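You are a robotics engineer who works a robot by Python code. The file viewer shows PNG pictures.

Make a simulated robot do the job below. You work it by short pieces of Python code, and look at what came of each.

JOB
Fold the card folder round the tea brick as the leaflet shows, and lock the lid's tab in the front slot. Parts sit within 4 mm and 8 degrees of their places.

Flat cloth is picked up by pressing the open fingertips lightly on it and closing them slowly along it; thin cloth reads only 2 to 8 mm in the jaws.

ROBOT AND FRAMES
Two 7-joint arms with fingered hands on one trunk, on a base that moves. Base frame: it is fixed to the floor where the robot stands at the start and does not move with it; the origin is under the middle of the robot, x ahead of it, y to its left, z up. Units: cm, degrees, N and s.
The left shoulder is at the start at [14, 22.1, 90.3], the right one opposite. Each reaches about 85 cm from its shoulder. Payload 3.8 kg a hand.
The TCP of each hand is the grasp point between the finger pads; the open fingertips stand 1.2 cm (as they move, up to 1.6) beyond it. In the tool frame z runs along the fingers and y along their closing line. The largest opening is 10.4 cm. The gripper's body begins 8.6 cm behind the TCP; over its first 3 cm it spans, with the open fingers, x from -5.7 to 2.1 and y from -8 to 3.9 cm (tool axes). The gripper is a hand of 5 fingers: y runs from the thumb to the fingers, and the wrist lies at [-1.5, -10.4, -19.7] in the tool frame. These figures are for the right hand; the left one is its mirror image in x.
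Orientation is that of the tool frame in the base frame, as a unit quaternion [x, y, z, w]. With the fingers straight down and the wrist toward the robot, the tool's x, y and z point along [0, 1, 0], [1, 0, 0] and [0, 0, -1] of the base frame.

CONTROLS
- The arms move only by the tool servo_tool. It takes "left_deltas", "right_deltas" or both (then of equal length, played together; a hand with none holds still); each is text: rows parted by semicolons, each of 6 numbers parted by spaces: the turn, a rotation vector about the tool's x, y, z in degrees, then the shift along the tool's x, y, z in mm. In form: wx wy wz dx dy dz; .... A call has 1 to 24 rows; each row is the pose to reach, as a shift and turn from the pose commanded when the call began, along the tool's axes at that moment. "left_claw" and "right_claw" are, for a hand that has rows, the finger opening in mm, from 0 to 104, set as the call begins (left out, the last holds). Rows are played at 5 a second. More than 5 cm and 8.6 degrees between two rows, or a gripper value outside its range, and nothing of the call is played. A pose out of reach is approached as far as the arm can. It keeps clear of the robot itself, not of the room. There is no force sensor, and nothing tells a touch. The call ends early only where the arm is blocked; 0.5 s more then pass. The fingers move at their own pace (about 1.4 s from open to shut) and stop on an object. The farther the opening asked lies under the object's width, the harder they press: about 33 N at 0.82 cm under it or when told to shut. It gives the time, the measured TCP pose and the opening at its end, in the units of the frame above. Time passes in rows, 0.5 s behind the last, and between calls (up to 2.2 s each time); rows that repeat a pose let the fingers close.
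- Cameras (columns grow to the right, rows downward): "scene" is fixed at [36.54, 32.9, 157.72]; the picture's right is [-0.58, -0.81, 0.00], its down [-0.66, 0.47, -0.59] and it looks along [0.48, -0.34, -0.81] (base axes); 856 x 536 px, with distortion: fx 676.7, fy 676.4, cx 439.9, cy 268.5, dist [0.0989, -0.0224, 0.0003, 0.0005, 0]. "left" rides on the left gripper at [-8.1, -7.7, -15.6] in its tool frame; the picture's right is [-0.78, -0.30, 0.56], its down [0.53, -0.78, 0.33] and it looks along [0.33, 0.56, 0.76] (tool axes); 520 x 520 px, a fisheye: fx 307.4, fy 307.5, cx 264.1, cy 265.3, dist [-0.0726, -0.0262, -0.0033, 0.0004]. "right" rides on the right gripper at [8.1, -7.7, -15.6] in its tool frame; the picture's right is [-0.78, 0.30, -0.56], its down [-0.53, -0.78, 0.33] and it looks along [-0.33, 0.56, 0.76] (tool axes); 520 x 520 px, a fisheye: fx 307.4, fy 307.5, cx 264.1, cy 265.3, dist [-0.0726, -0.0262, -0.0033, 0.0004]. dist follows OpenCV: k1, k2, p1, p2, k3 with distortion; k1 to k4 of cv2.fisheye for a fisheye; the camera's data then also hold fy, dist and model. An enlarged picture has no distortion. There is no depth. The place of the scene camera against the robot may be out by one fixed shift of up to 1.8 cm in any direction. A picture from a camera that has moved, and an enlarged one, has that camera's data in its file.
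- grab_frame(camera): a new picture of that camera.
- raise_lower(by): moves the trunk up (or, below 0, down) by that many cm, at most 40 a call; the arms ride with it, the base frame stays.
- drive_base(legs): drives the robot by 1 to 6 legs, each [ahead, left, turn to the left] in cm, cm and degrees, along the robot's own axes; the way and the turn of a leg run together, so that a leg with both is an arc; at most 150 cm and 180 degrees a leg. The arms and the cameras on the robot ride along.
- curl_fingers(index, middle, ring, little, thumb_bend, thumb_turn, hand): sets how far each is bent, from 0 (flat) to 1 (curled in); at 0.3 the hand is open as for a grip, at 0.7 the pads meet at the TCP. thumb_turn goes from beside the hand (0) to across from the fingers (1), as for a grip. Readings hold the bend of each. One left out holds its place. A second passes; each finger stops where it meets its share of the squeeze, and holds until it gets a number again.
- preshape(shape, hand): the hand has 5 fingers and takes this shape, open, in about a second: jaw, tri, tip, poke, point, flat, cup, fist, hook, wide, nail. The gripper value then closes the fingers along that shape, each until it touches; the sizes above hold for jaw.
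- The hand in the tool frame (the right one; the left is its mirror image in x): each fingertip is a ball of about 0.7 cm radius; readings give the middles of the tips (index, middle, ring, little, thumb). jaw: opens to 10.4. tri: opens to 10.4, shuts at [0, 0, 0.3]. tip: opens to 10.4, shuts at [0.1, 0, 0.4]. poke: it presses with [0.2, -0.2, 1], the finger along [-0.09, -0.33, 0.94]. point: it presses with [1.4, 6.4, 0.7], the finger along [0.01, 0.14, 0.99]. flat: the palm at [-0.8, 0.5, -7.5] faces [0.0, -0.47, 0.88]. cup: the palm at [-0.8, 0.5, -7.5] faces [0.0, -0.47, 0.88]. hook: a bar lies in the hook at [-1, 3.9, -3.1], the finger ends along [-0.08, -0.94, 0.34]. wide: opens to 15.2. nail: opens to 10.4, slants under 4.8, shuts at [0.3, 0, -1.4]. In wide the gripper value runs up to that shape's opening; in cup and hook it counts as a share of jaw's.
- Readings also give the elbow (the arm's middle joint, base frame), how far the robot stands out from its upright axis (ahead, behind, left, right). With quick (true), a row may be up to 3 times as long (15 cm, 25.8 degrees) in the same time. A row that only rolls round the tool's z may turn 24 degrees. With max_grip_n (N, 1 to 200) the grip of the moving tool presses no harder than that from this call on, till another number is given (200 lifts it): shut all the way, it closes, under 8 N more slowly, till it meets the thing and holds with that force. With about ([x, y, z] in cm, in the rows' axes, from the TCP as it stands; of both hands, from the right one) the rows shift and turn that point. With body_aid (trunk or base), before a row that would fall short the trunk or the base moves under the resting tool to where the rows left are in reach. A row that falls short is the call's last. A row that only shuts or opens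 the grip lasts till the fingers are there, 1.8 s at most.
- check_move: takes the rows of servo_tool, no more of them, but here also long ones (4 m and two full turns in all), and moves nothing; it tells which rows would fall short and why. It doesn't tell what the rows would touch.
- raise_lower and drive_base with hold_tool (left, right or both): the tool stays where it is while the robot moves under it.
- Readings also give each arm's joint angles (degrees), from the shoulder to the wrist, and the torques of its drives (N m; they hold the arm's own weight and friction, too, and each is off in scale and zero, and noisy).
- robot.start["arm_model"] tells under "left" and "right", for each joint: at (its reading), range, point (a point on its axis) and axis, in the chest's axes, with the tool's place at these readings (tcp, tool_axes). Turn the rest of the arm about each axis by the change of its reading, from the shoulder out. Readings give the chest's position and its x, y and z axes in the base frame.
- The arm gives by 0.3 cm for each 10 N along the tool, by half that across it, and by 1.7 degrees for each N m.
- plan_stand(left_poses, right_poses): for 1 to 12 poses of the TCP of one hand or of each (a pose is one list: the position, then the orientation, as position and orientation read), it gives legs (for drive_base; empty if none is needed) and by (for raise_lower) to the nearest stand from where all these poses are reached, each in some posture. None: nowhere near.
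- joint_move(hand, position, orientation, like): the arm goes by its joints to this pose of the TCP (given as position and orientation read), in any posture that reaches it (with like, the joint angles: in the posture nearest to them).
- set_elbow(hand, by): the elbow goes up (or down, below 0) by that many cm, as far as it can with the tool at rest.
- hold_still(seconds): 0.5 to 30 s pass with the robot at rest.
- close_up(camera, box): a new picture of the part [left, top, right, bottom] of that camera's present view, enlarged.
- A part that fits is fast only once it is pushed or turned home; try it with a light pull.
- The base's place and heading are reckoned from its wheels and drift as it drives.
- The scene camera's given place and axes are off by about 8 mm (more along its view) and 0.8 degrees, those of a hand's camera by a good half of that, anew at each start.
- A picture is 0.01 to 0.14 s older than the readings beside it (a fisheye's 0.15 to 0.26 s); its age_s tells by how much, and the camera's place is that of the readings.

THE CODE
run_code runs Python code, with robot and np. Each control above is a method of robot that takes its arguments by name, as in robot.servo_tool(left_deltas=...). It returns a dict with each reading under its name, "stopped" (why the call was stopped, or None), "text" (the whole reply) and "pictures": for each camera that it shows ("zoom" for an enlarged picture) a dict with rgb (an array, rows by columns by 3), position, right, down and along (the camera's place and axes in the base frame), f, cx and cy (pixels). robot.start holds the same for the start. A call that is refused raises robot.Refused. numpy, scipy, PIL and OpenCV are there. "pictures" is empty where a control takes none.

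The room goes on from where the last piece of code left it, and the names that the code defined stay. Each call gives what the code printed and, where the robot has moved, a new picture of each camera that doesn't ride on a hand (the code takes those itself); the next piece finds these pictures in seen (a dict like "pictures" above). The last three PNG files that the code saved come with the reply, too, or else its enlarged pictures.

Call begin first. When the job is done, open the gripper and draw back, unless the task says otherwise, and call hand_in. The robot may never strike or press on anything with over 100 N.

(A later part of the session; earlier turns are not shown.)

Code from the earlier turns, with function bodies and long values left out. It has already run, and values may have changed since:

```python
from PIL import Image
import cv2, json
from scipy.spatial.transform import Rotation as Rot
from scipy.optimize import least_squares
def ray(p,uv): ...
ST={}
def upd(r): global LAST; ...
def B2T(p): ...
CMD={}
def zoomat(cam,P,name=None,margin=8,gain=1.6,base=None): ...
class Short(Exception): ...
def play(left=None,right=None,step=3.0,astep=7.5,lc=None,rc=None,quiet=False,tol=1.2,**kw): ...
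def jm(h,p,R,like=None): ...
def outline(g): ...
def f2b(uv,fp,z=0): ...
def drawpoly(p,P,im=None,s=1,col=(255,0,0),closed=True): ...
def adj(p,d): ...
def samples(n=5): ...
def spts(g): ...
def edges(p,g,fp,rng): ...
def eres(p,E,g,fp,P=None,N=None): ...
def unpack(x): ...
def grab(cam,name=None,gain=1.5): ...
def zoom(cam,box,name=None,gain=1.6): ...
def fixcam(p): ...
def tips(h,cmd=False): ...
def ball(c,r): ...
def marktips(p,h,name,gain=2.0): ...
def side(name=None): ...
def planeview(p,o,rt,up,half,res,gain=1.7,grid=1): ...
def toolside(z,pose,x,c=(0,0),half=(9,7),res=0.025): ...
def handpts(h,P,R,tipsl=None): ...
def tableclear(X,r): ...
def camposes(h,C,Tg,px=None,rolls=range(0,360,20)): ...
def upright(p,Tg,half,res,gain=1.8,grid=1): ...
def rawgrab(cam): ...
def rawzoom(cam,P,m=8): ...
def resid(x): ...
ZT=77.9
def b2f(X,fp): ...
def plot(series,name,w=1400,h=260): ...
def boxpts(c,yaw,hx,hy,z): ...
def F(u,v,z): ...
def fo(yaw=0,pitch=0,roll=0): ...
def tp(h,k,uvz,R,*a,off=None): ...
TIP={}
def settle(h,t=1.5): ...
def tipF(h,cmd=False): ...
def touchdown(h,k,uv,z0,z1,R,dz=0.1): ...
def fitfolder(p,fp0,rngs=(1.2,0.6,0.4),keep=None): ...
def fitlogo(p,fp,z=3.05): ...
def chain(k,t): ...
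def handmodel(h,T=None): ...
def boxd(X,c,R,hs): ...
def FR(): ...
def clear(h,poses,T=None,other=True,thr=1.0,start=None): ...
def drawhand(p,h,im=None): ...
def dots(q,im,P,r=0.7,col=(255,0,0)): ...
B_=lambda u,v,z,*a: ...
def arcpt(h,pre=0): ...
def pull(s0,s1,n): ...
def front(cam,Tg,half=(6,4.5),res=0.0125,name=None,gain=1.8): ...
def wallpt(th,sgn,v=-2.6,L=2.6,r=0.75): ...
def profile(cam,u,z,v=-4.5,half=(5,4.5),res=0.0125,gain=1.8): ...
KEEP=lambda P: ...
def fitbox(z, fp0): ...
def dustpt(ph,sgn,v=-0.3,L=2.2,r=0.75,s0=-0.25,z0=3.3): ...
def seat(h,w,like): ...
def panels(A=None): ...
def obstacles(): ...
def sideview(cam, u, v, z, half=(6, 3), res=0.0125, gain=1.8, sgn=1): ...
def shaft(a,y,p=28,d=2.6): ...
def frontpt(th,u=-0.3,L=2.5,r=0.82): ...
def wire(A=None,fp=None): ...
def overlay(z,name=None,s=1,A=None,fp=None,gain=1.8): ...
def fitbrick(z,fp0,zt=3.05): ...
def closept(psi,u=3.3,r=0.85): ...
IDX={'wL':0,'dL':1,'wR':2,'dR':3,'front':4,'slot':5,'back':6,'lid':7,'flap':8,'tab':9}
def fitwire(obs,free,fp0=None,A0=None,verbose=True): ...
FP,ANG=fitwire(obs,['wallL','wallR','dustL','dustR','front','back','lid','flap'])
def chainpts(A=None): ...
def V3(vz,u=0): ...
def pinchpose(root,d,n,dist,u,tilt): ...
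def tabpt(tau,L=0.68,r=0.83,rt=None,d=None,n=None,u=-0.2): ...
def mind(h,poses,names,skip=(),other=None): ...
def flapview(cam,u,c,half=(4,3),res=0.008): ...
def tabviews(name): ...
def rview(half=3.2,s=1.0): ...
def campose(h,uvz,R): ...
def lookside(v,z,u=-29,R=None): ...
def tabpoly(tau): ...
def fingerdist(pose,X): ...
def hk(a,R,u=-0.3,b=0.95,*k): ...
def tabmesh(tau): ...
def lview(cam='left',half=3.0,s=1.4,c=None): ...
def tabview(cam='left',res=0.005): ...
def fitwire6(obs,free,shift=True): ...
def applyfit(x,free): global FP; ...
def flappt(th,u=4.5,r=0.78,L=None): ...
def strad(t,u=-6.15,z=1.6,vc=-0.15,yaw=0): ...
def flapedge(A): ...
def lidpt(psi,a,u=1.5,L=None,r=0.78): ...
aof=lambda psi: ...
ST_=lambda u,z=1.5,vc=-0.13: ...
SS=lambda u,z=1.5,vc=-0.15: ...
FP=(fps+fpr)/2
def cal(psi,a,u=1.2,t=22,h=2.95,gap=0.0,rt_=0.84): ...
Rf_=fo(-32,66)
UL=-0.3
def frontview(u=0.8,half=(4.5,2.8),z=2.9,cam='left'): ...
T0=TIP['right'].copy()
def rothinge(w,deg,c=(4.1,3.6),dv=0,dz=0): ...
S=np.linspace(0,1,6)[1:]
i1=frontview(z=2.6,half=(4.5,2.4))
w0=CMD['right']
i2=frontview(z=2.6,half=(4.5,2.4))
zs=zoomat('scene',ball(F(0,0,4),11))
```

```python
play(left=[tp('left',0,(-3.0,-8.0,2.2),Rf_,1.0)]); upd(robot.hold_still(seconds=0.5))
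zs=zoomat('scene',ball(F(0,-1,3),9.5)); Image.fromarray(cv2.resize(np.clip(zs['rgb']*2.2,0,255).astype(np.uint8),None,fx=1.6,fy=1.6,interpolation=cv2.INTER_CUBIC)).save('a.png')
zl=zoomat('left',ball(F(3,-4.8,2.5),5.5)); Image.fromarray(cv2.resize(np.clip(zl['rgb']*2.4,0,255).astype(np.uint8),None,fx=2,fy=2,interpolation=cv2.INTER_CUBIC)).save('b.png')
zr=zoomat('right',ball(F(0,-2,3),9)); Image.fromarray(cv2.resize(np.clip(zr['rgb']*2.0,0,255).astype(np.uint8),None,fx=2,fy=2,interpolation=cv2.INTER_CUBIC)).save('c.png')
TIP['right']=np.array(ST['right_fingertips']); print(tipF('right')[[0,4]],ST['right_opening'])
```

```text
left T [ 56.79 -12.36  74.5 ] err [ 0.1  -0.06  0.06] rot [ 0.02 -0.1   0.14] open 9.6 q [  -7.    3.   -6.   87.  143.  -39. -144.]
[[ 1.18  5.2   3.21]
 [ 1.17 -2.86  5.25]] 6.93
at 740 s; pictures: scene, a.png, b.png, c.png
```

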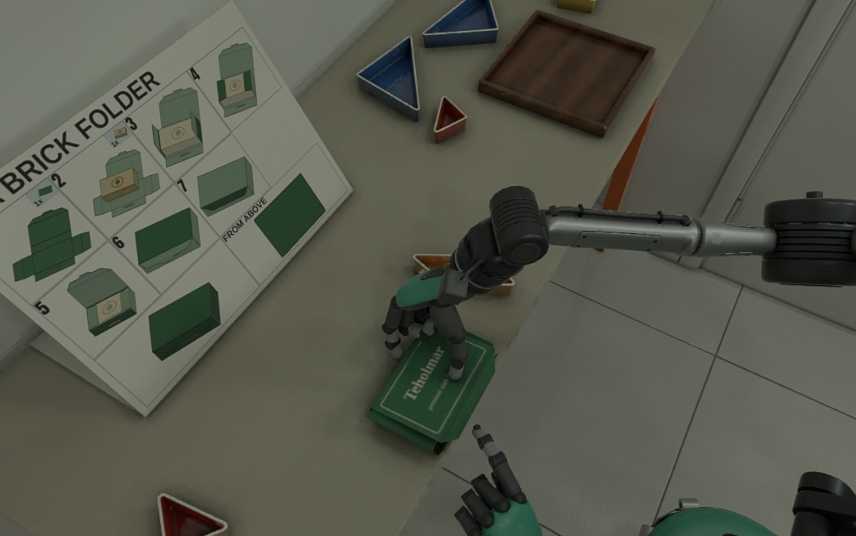

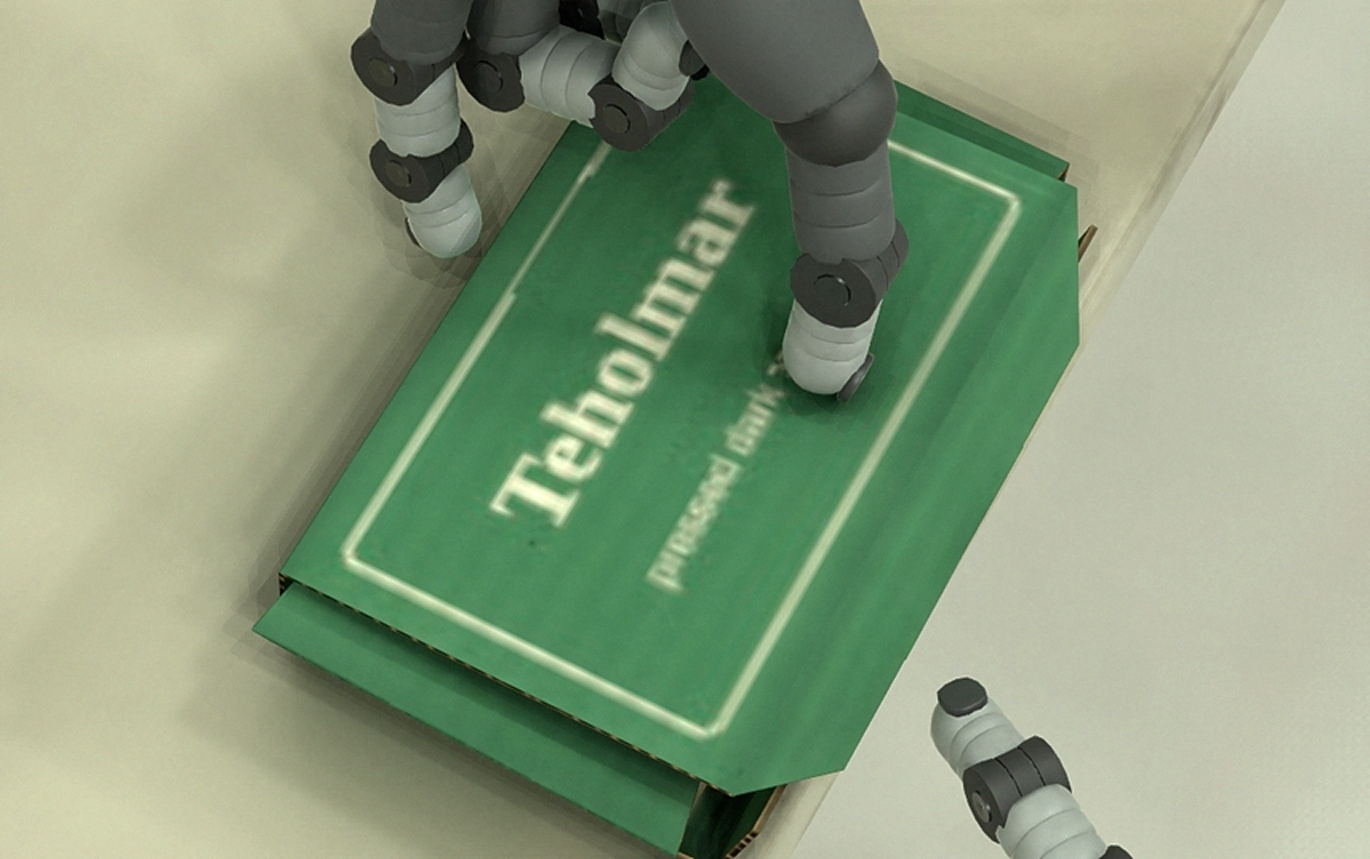

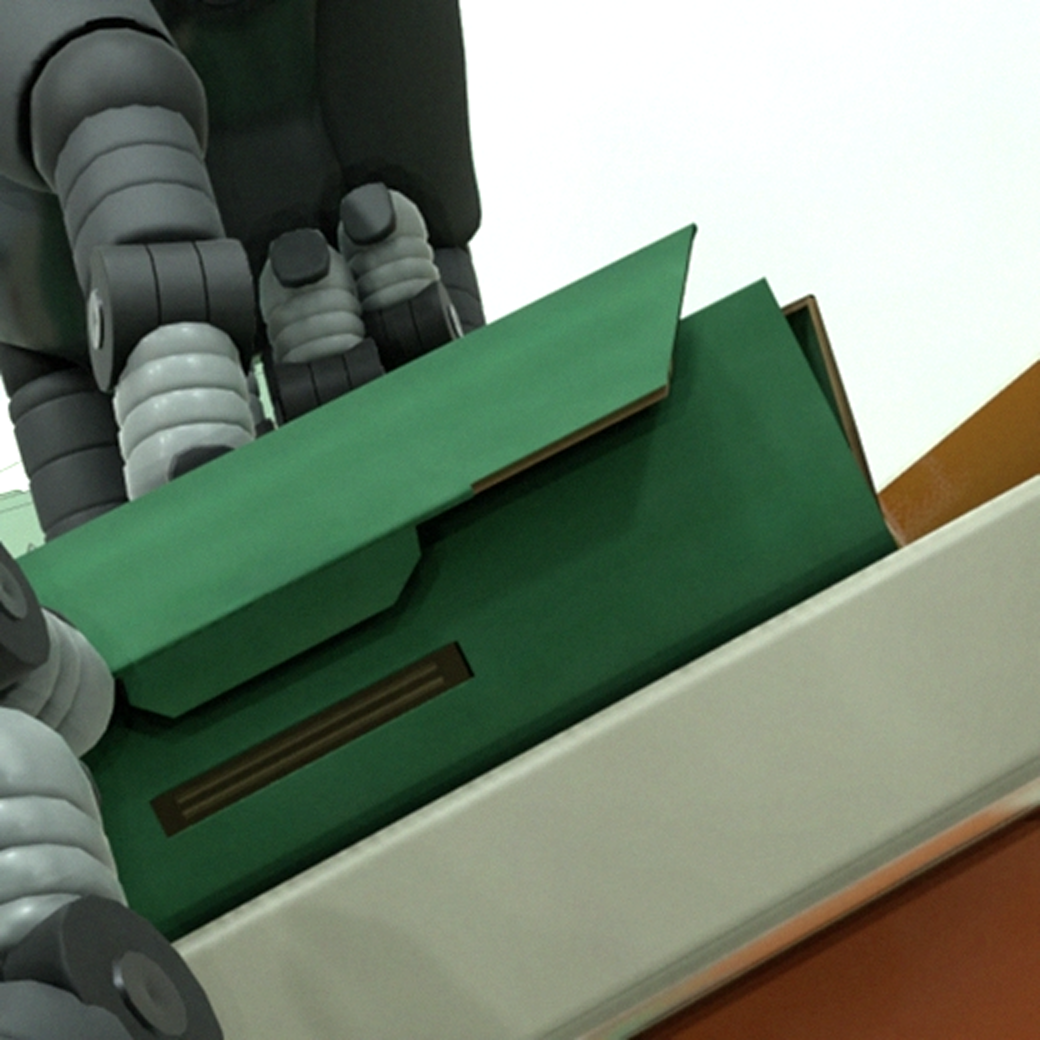

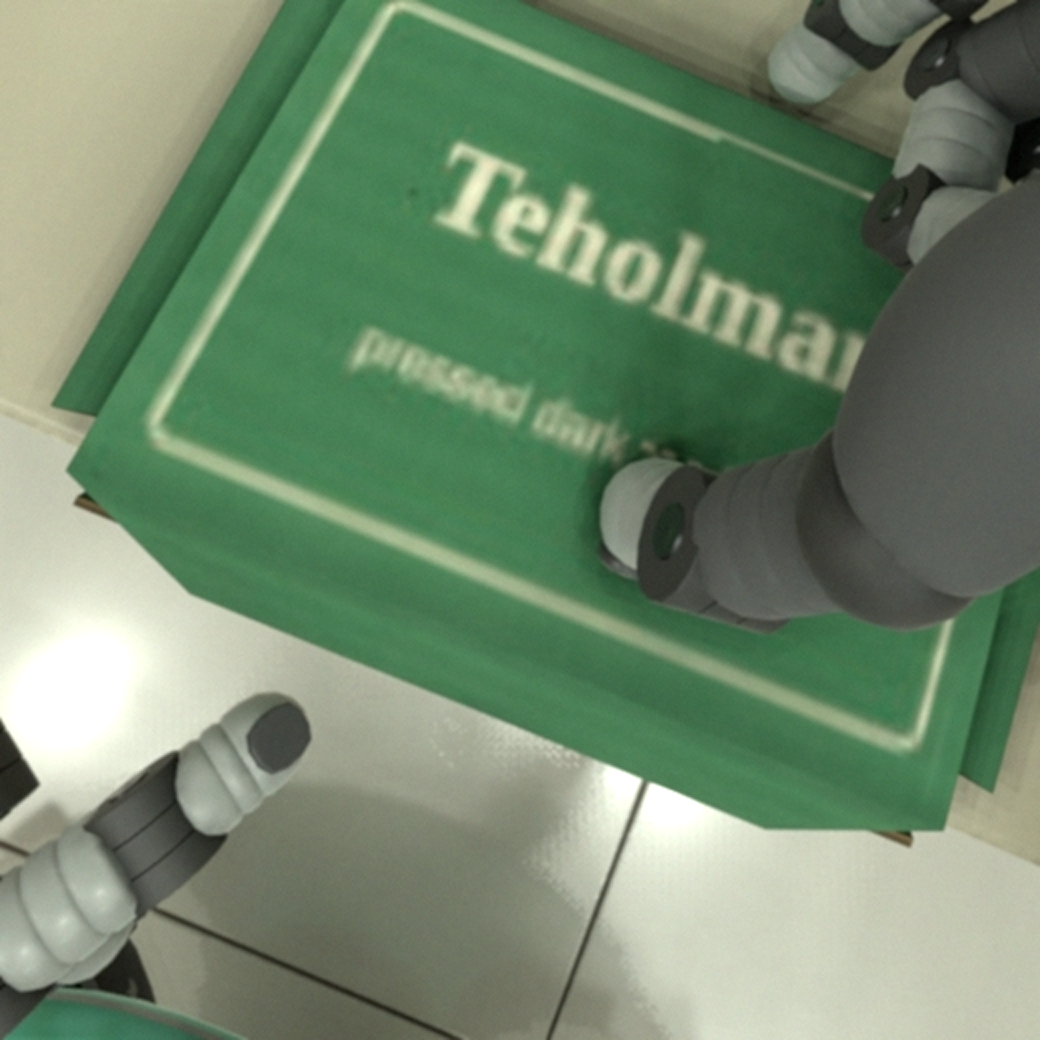

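```python
Ls=[(('lid',0),(279,574)),(('lid',1),(733,796)),(('lid',2),(1078,188)),(('flap',1),(845,769)),(('flap',2),(1080,342)),(('wL',2),(252,629)),(('wR',1),(1068,163)),(('front',2),(1095,227)),(('front',1),(757,832))]
Ll=[(('lid',2),(694,225)),(('flap',2),(667,391)),(('front',2),(765,279)),(('wR',1),(812,297)),(('slot',0),(168,838)),(('slot',1),(149,802)),(('slot',2),(456,641)),(('slot',3),(474,676)),(('tab',1),(173,717)),(('tab',2),(395,602))]
Lr=[(('wL',1),(52,405)),(('lid',1),(67,469)),(('flap',1),(189,592)),(('flap',2),(765,827)),(('lid',2),(944,829)),(('front',1),(76,502)),(('front',2),(912,843)),(('wR',1),(994,792))]
def fitmulti(obs,free,w=0.5):
    A0=dict(ANG); m=len(free); k_=len(obs)
    def un(x): A=dict(A0); A.update(zip(free,x[3:3+m])); return np.r_[x[:3],ZT],A
    def f(x):
        fp,A=un(x); Wp=wire(A,fp); out=[]
        for i,(p,s,L) in enumerate(obs):
            for (nm,k),uv in L:
                dd=ray(p,(np.array(uv)+.5)/s-.5)[0]; e=Wp[IDX[nm]][k]-p['position']-x[3+m+3*i:6+m+3*i]; out.append(e-dd*(e@dd))
        return np.r_[np.concatenate(out),0.002*(x-x0),w*x[3+m:]]
    x0=np.r_[FP[:3],[A0[k] for k in free],np.zeros(3*k_)]; s=least_squares(f,x0,loss='soft_l1',f_scale=0.1); fp,A=un(s.x)
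    print('dF',b2f(np.array([fp[0],fp[1],ZT]),FP)[0][:2].round(2),'dyaw',round(fp[2]-FP[2],1),{k:round(float(A[k]),1) for k in free},'cams',s.x[3+m:].round(2),'res',np.round(np.linalg.norm(s.fun[:-len(x0)-3*k_].reshape(-1,3),axis=1),2)); return fp,A
fp,A=fitmulti([(zs,1.6,Ls),(zl,2,Ll),(zr,2,Lr)],['wallL','wallR','front','back','lid','flap'])
print({k:np.round(v[0],2) for k,v in chainpts(A).items()})
```

```text
dF [ 0.12 -0.15] dyaw -1.1 {'wallL': 71.1, 'wallR': 71.0, 'front': 74.9, 'back': 93.4, 'lid': 82.3, 'flap': 62.3} cams [ 0.07 -0.01  0.01  0.01 -0.03  0.02 -0.09  0.04 -0.13] res [0.06 0.01 0.03 0.05 0.04 0.01 0.03 0.03 0.02 0.04 0.04 0.03 0.02 0.01 0.01 0.01 0.02 0.07 0.07 0.01 0.03 0.03 0.01 0.02 0.02 0.01 0.03]
{'back': array([4.37, 0.12]), 'lid': array([4.16, 3.63]), 'flap': array([-5.09,  4.34]), 'tab': array([-6.26,  2.47])}
at 740 s; pictures: none, as the robot has not moved
```

```python
FP=fp.copy(); ANG.update(A); ANG.update(dustL=104,dustR=104,wall=71,dust=104)
play(right=[CMD['right']],rc=62); settle('right',0.8); print(ST['right_opening'],tipF('right')[[0,4]])
UL=-6.15
path=[tp('left',0,(UL-0.6,-7.6,1.7),Rf_,1.0),tp('left',0,frontpt(68,UL,1.65),Rf_,0.4)]; clear('left',path,thr=0.8)
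play(left=path,quiet=True)
play(left=[tp('left',0,frontpt(th,UL,1.6),Rf_) for th in np.arange(72,89,2.0)]); upd(robot.hold_still(seconds=0.6))
print(ST['right_opening'],ST['right_fingertips'][0],ST['right_fingertips'][4],ST['left_fingertips'][0])
ANG.update(front=88,flap=72); zs=zoomat('scene',ball(F(0,-1,3),10.5)); overlay(zs,'b.png',1.4); Image.fromarray(frontview(u=1.5,z=2.4,half=(6,2.6))).save('a.png')
```

```text
right T [ 67.67 -18.77  82.45] err [0.01 0.   0.05] rot [ 0.07 -0.02  0.06] open 6.44 q [ 53.  11. -42.  76.  36. -74.  45.]
right [-0.03  3.78  0.38 -0.9  -0.4  -4.7  -2.45 -0.68 -5.58 -3.61 -0.88 -6.17  0.02 -3.94  0.28]
6.37 [[ 0.98  5.06  3.34]
 [ 1.07 -2.42  5.23]]
left clearance {('flap', 'i3T'): 0.39, ('front', 'i3T'): 0.25, ('flap', 'i3'): 0.32, ('front', 'i3'): 0.49}
left T [59.08 -9.18 73.96] err [ 0.13 -0.09  0.  ] rot [ 0.02 -0.1   0.14] open 9.6 q [  -3.    5.   -3.   82.  143.  -42. -140.]
6.43 [-0.03, 3.78, 0.38] [-0.02, -3.96, 0.33] [-1.44, 6.28, -0.01]
at 747 s; pictures: scene, b.png, a.png
```

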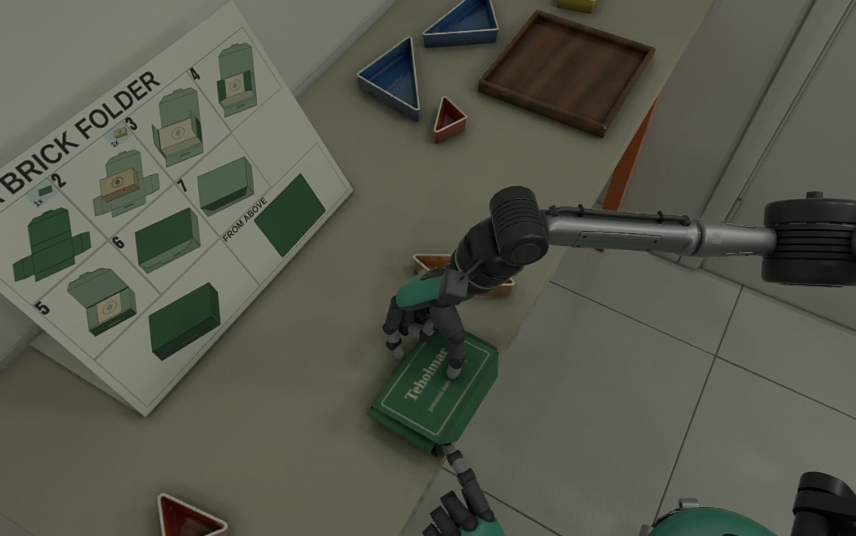

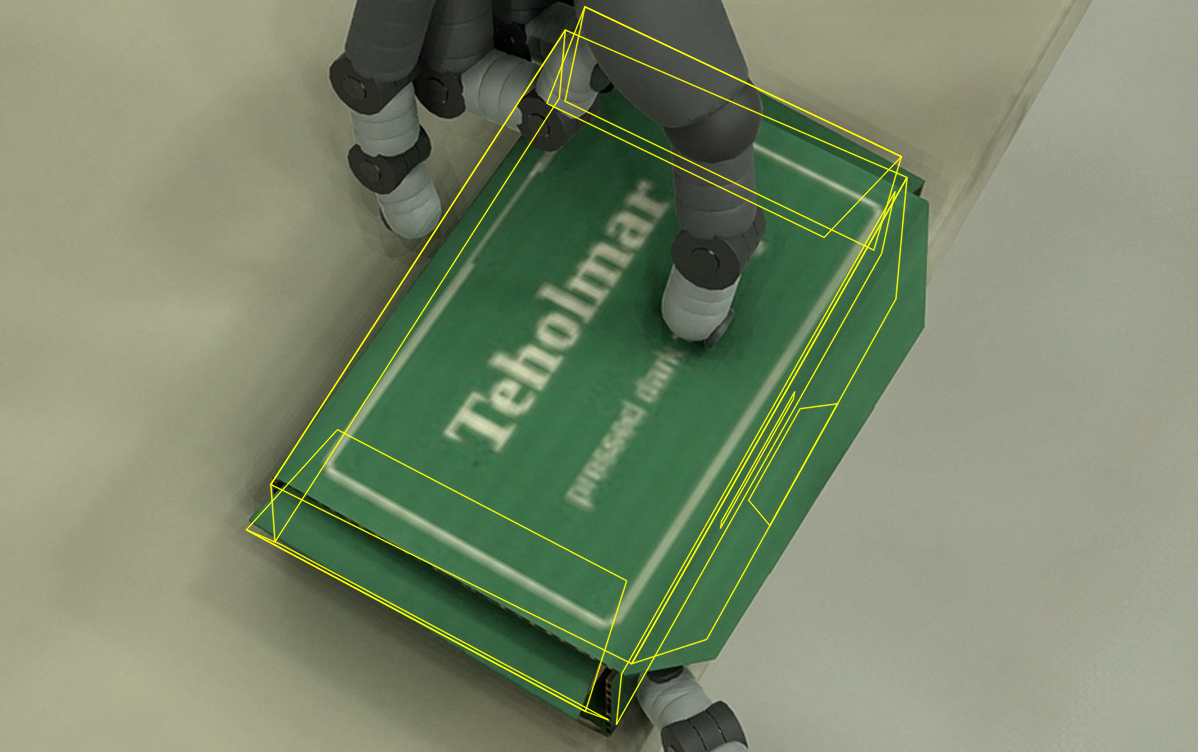

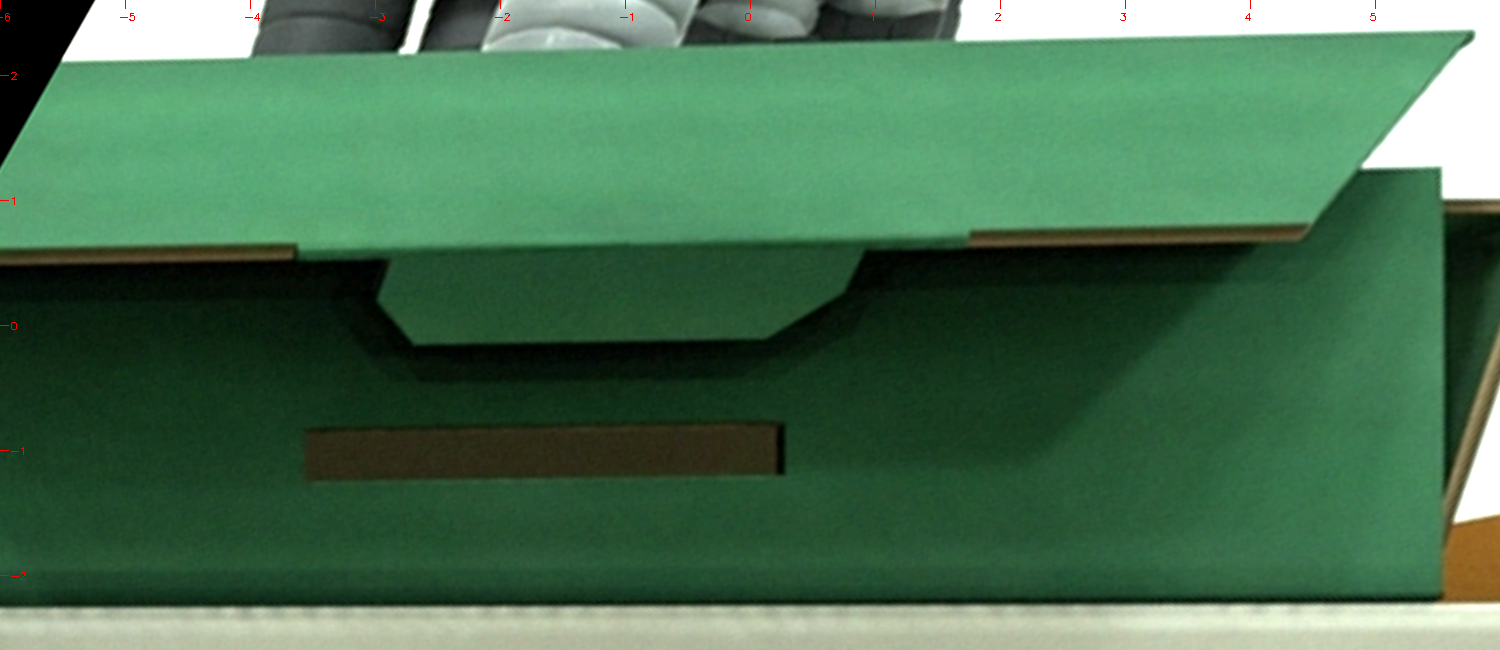

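```python
w0=CMD['right']
play(right=[rothinge(w0,4.6*s) for s in np.linspace(0,1,7)[1:]]); upd(robot.hold_still(seconds=0.6))
TIP['right']=np.array(ST['right_fingertips']); print(ST['right_opening'],tipF('right')[[0,4]])
zs=zoomat('scene',ball(F(0,-1,3),10.5)); Image.fromarray(cv2.resize(np.clip(zs['rgb']*2.2,0,255).astype(np.uint8),None,fx=1.6,fy=1.6,interpolation=cv2.INTER_CUBIC)).save('a.png')
zl=zoomat('left',ball(F(2,-4.8,2.5),6.5)); Image.fromarray(cv2.resize(np.clip(zl['rgb']*2.4,0,255).astype(np.uint8),None,fx=2,fy=2,interpolation=cv2.INTER_CUBIC)).save('b.png')
zr=zoomat('right',ball(F(0,-2,3),9)); Image.fromarray(cv2.resize(np.clip(zr['rgb']*2.0,0,255).astype(np.uint8),None,fx=2,fy=2,interpolation=cv2.INTER_CUBIC)).save('c.png')
```

```text
right T [ 67.59 -18.82  82.17] err [-0.01 -0.05 -0.01] rot [0.11 0.03 0.18] open 6.43 q [ 50.  13. -42.  80.  33. -71.  46.]
6.43 [[ 1.03  5.1   3.34]
 [ 1.15 -2.54  4.58]]
at 749 s; pictures: scene, a.png, b.png, c.png
```

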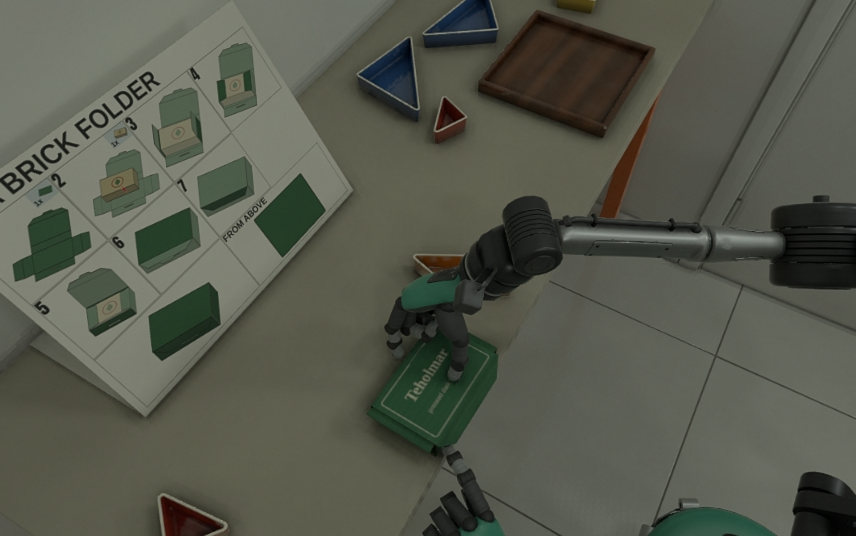

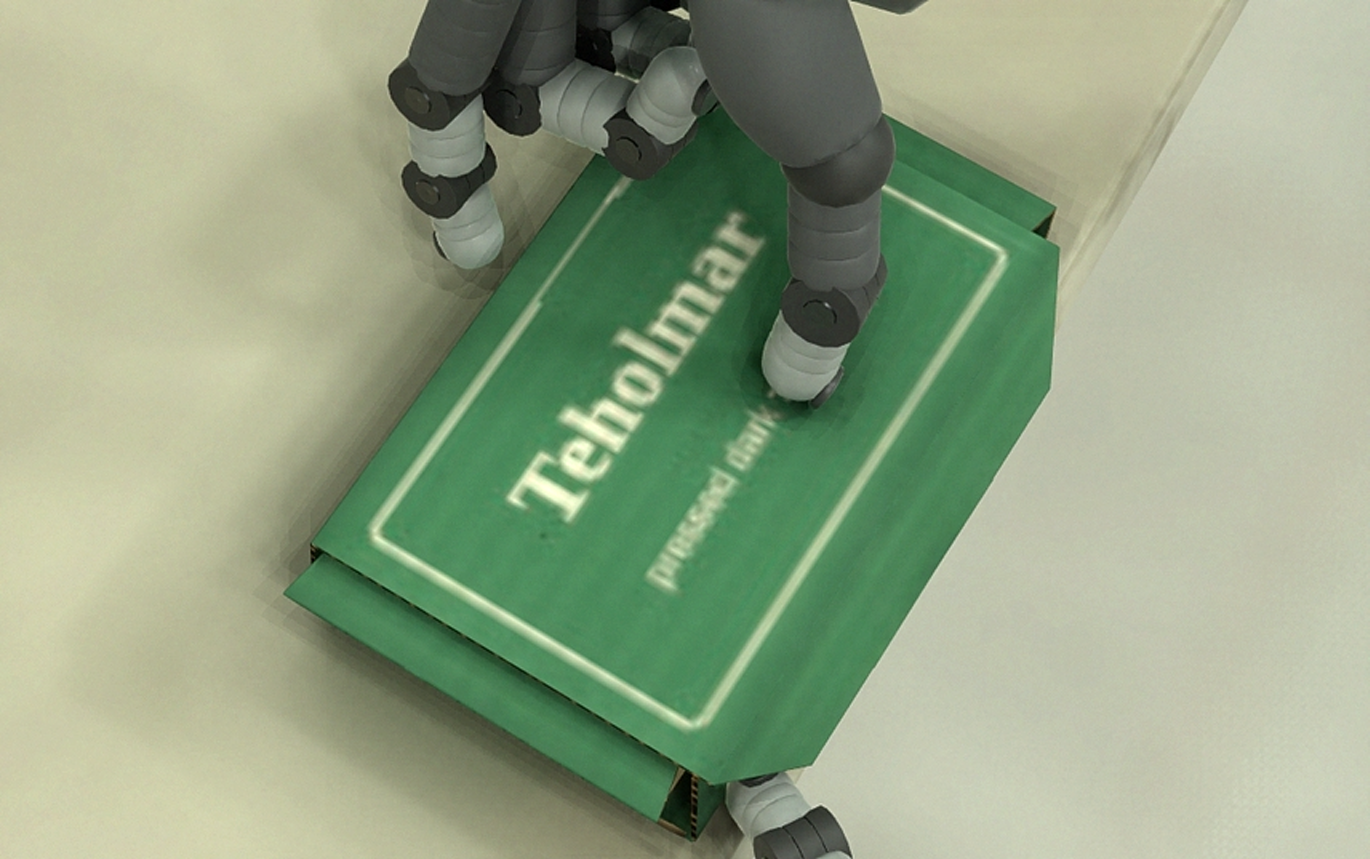

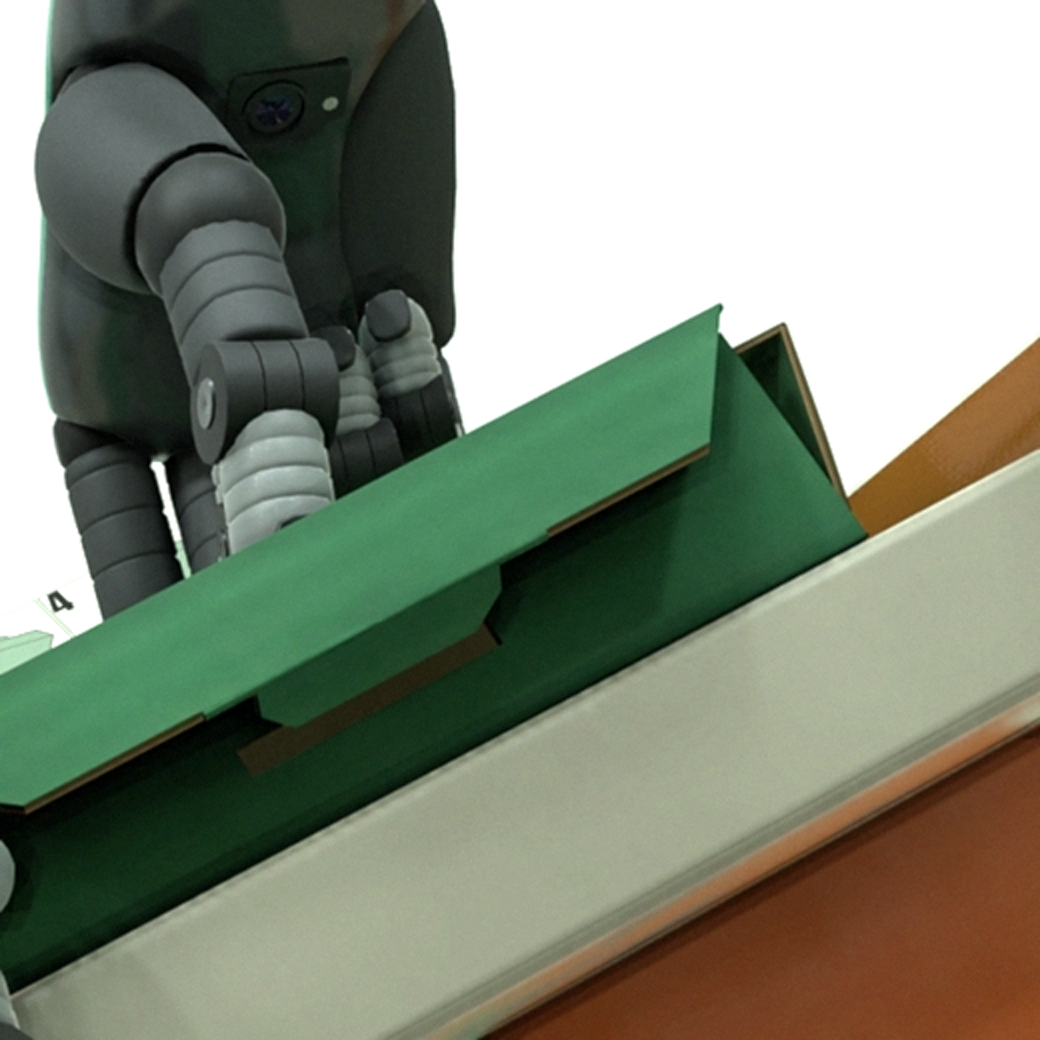

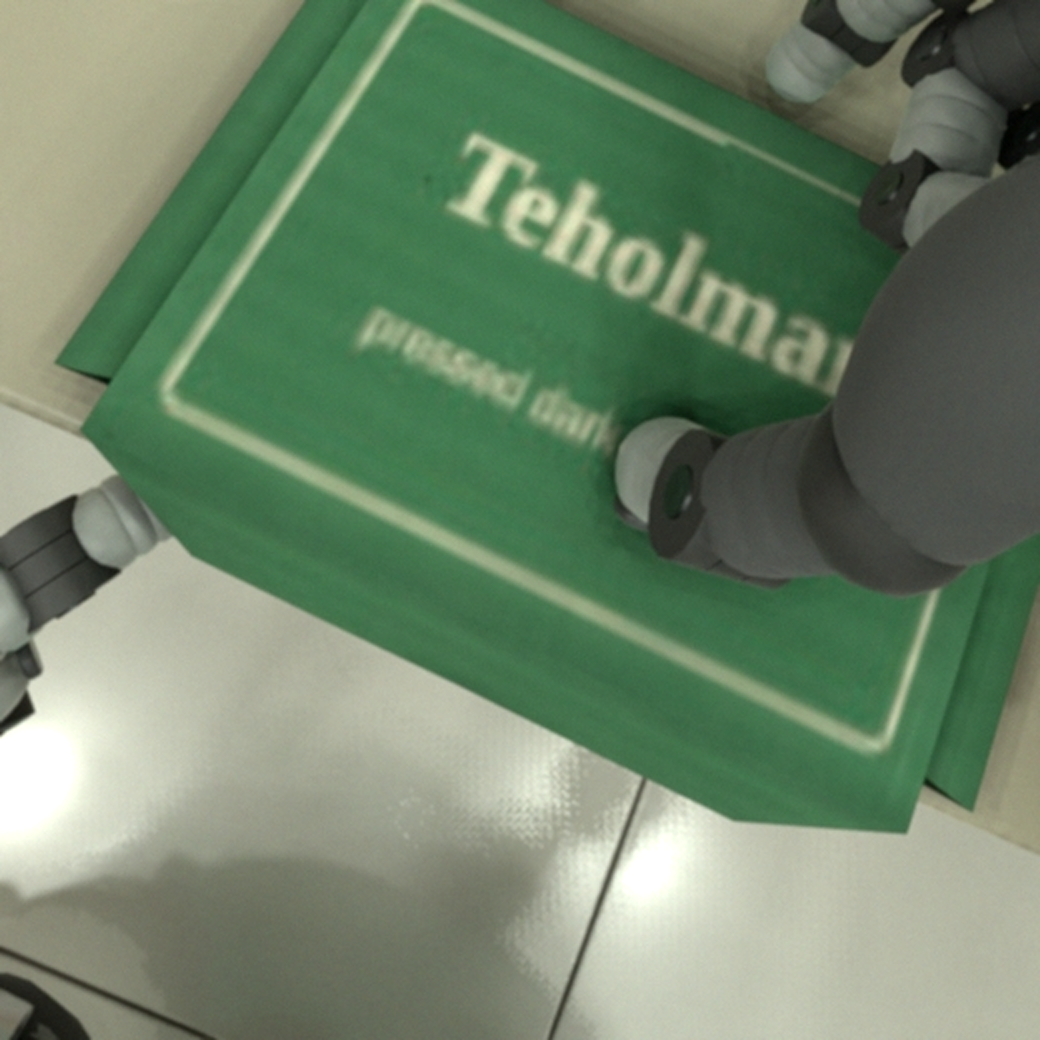

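```python
Ls=[(('lid',0),(311,544)),(('lid',1),(711,784)),(('lid',2),(1059,247)),(('flap',1),(812,765)),(('flap',2),(1051,387)),(('wL',2),(284,593)),(('wL',1),(659,820)),(('wR',1),(1056,208)),(('front',0),(693,839))]
Ll=[(('lid',2),(720,307)),(('flap',2),(708,451)),(('flap',1),(25,809)),(('wR',1),(783,325)),(('slot',0),(252,777)),(('slot',1),(238,751)),(('slot',3),(502,642)),(('tab',1),(294,728)),(('tab',2),(479,628))]
Lr=[(('wL',1),(56,361)),(('lid',1),(82,431)),(('flap',1),(191,553)),(('flap',2),(737,820)),(('lid',2),(906,833)),(('wR',1),(973,810))]
fp,A=fitmulti([(zs,1.6,Ls),(zl,2,Ll),(zr,2,Lr)],['wallL','wallR','front','back','lid','flap'])
print({k:np.round(v[0],2) for k,v in chainpts(A).items()})
FP=fp.copy(); ANG.update(A); print(tipF('right')[[0,4]],tipF('left')[0],B2T(F(6.79,-4.73,0)),B2T(F(-6.79,-4.73,0)))
```

```text
dF [ 0.01 -0.27] dyaw -3.3 {'wallL': 71.5, 'wallR': 71.6, 'front': 85.1, 'back': 93.3, 'lid': 86.9, 'flap': 61.1} cams [ 0.08 -0.    0.02  0.   -0.01 -0.02 -0.08  0.02 -0.12] res [0.05 0.03 0.01 0.03 0.03 0.02 0.04 0.03 0.03 0.03 0.06 0.04 0.02 0.03 0.02 0.04 0.07 0.09 0.04 0.03 0.05 0.04 0.04 0.02]
{'back': array([4.37, 0.12]), 'lid': array([4.17, 3.63]), 'flap': array([-5.11,  3.59]), 'tab': array([-6.17,  1.65])}
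[[ 0.7   5.42  3.34]
 [ 1.27 -2.2   4.58]] [-5.81 -5.57  1.57] [ 60.91 -24.25  77.9 ] [ 61.47 -10.69  77.9 ]
at 749 s; pictures: none, as the robot has not moved
```

```python
play(left=[tp('left',0,(-5.9,-6.6,1.5),Rf_,0.25),tp('left',0,(-5.5,-8.0,2.3),Rf_,0.7)],quiet=True)
play(right=[CMD['right']],rc=57); settle('right',0.8); print(ST['right_opening'],tipF('right')[[0,4]])
def fpush(th,hv=-5.05,hz=3.6,u=-0.9,L=None,r=0.78):
    t=np.radians(180+th); L=1.85-0.35*(th-60)/30 if L is None else L; return (u,hv+L*np.cos(t)+r*np.sin(t),hz+L*np.sin(t)-r*np.cos(t))
play(left=[tp('left',0,(-1.3,-8.0,2.7),Rf_,1.2),tp('left',0,fpush(48,L=1.85),Rf_,0.4)],quiet=True); upd(robot.hold_still(seconds=0.5)); i0=frontview(u=1,z=2.0,half=(4,2))
play(left=[tp('left',0,fpush(th),Rf_) for th in np.arange(54,76,3)],quiet=True); upd(robot.hold_still(seconds=0.6)); i1=frontview(u=1,z=2.0,half=(4,2))
Image.fromarray(np.vstack([i0,i1])).save('a.png'); print(ST['right_opening'],ST['right_fingertips'][0],ST['right_fingertips'][4],ST['left_fingertips'][0])
ANG.update(flap=75,back=92,lid=88); zs=zoomat('scene',ball(F(0,-1,3),10.5)); overlay(zs,'b.png',1.4)
```

```text
right T [ 67.64 -18.82  82.13] err [ 0.04 -0.05 -0.05] rot [ 0.09  0.07 -0.07] open 5.59 q [ 50.  13. -42.  80.  33. -71.  46.]
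right [-0.02  3.6   0.39 -0.9  -0.4  -4.7  -2.54 -0.7  -5.63 -3.76 -0.81 -6.23 -0.05 -3.75  0.29]
5.8 [[ 0.7   5.22  3.31]
 [ 1.28 -2.01  4.52]]
5.72 [-0.02, 3.6, 0.39] [-0.09, -3.68, 0.31] [-1.35, 6.25, 0.03]
at 758 s; pictures: scene, a.png, b.png
```

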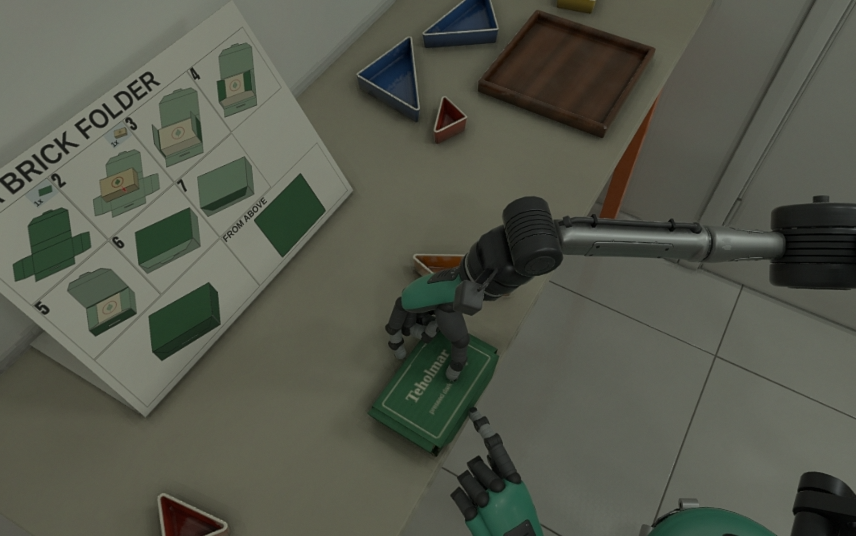

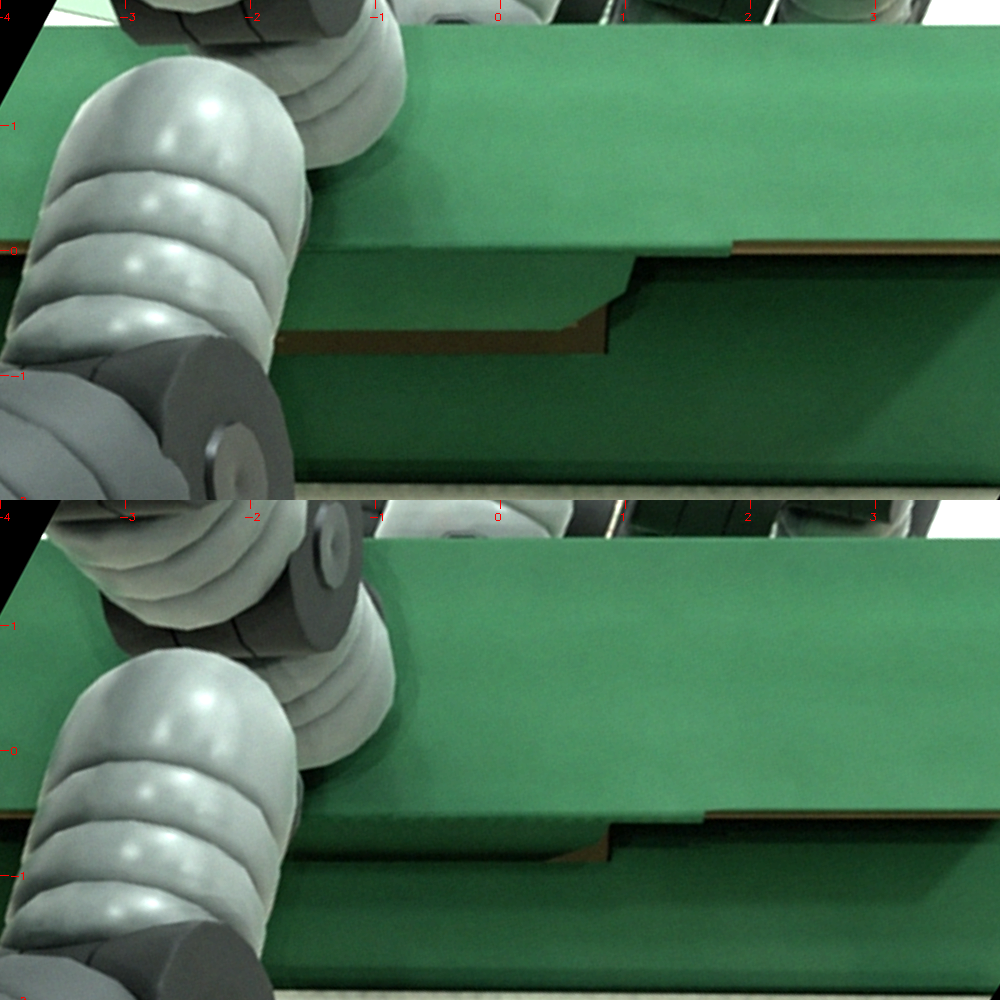

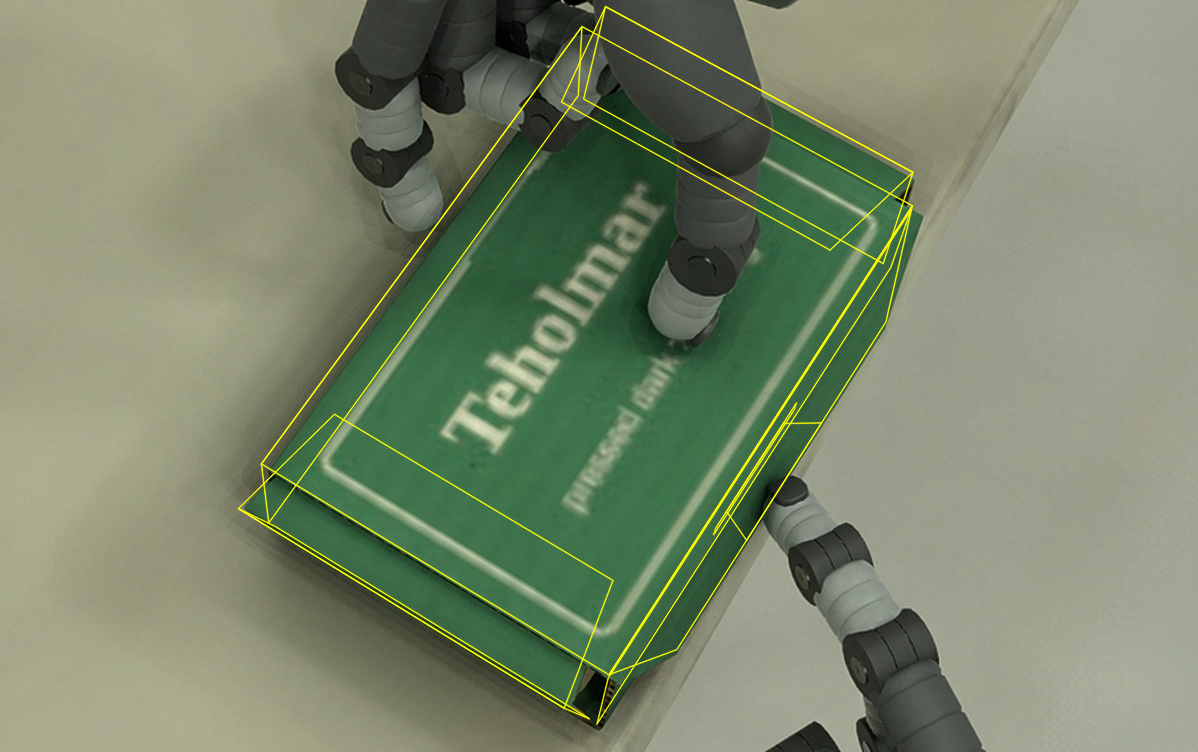

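```python
def slotview(u=1.2,half=(2.0,0.9),z=1.35,gain=3.5): return profile('left',u,z,v=-4.95,half=half,res=0.003,gain=gain)
Image.fromarray(slotview()).save('a.png')
```

```text
at 758 s; pictures: a.png
```

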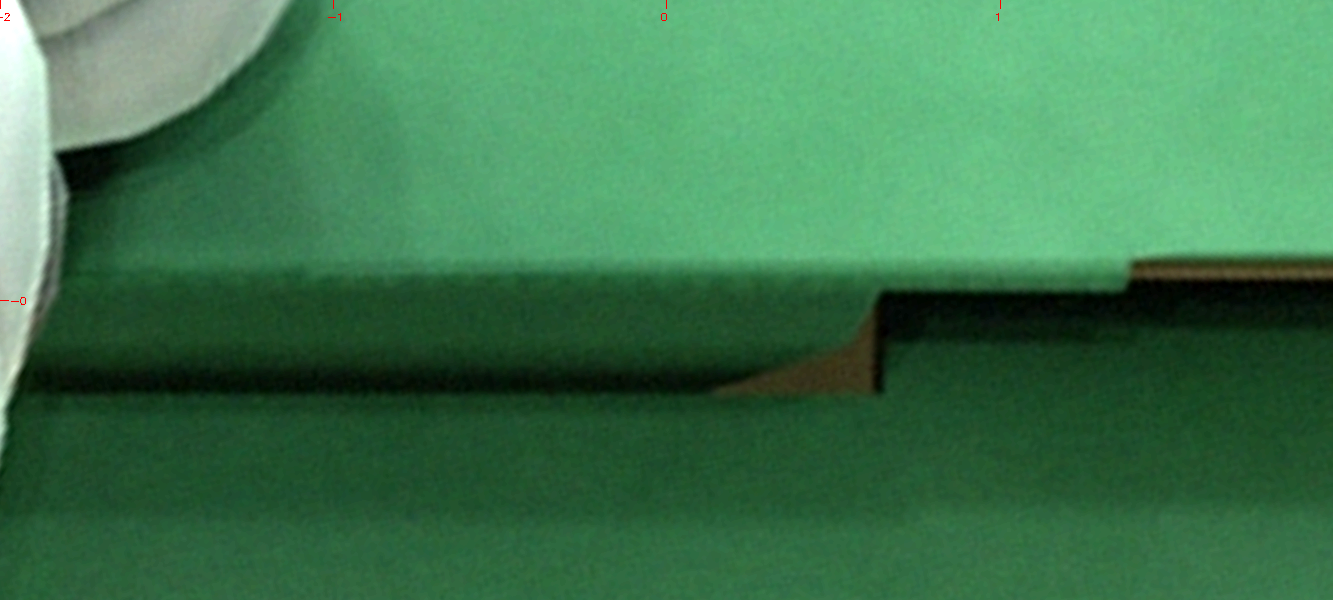

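```python
play(left=[tp('left',0,fpush(th),Rf_) for th in np.arange(78,88,3)],quiet=True); upd(robot.hold_still(seconds=0.6)); i0=slotview()
play(left=[tp('left',0,fpush(90,hv=hv),Rf_) for hv in(-5.05,-4.97,-4.9)],quiet=True); upd(robot.hold_still(seconds=0.6)); i1=slotview()
Image.fromarray(np.vstack([i0,i1])).save('a.png'); print(ST['right_opening'],ST['right_fingertips'][0],ST['right_fingertips'][4],ST['left_fingertips'][0],tipF('left')[0])
ANG.update(flap=90,back=90,lid=90,front=90); zs=zoomat('scene',ball(F(0,-1,3),10.5)); overlay(zs,'b.png',1.4)
```

```text
5.3 [0.04, 3.4, 0.4] [0.08, -3.29, 0.27] [-1.44, 6.24, -0.03] [-0.77 -5.83  2.21]
at 761 s; pictures: scene, a.png, b.png
```

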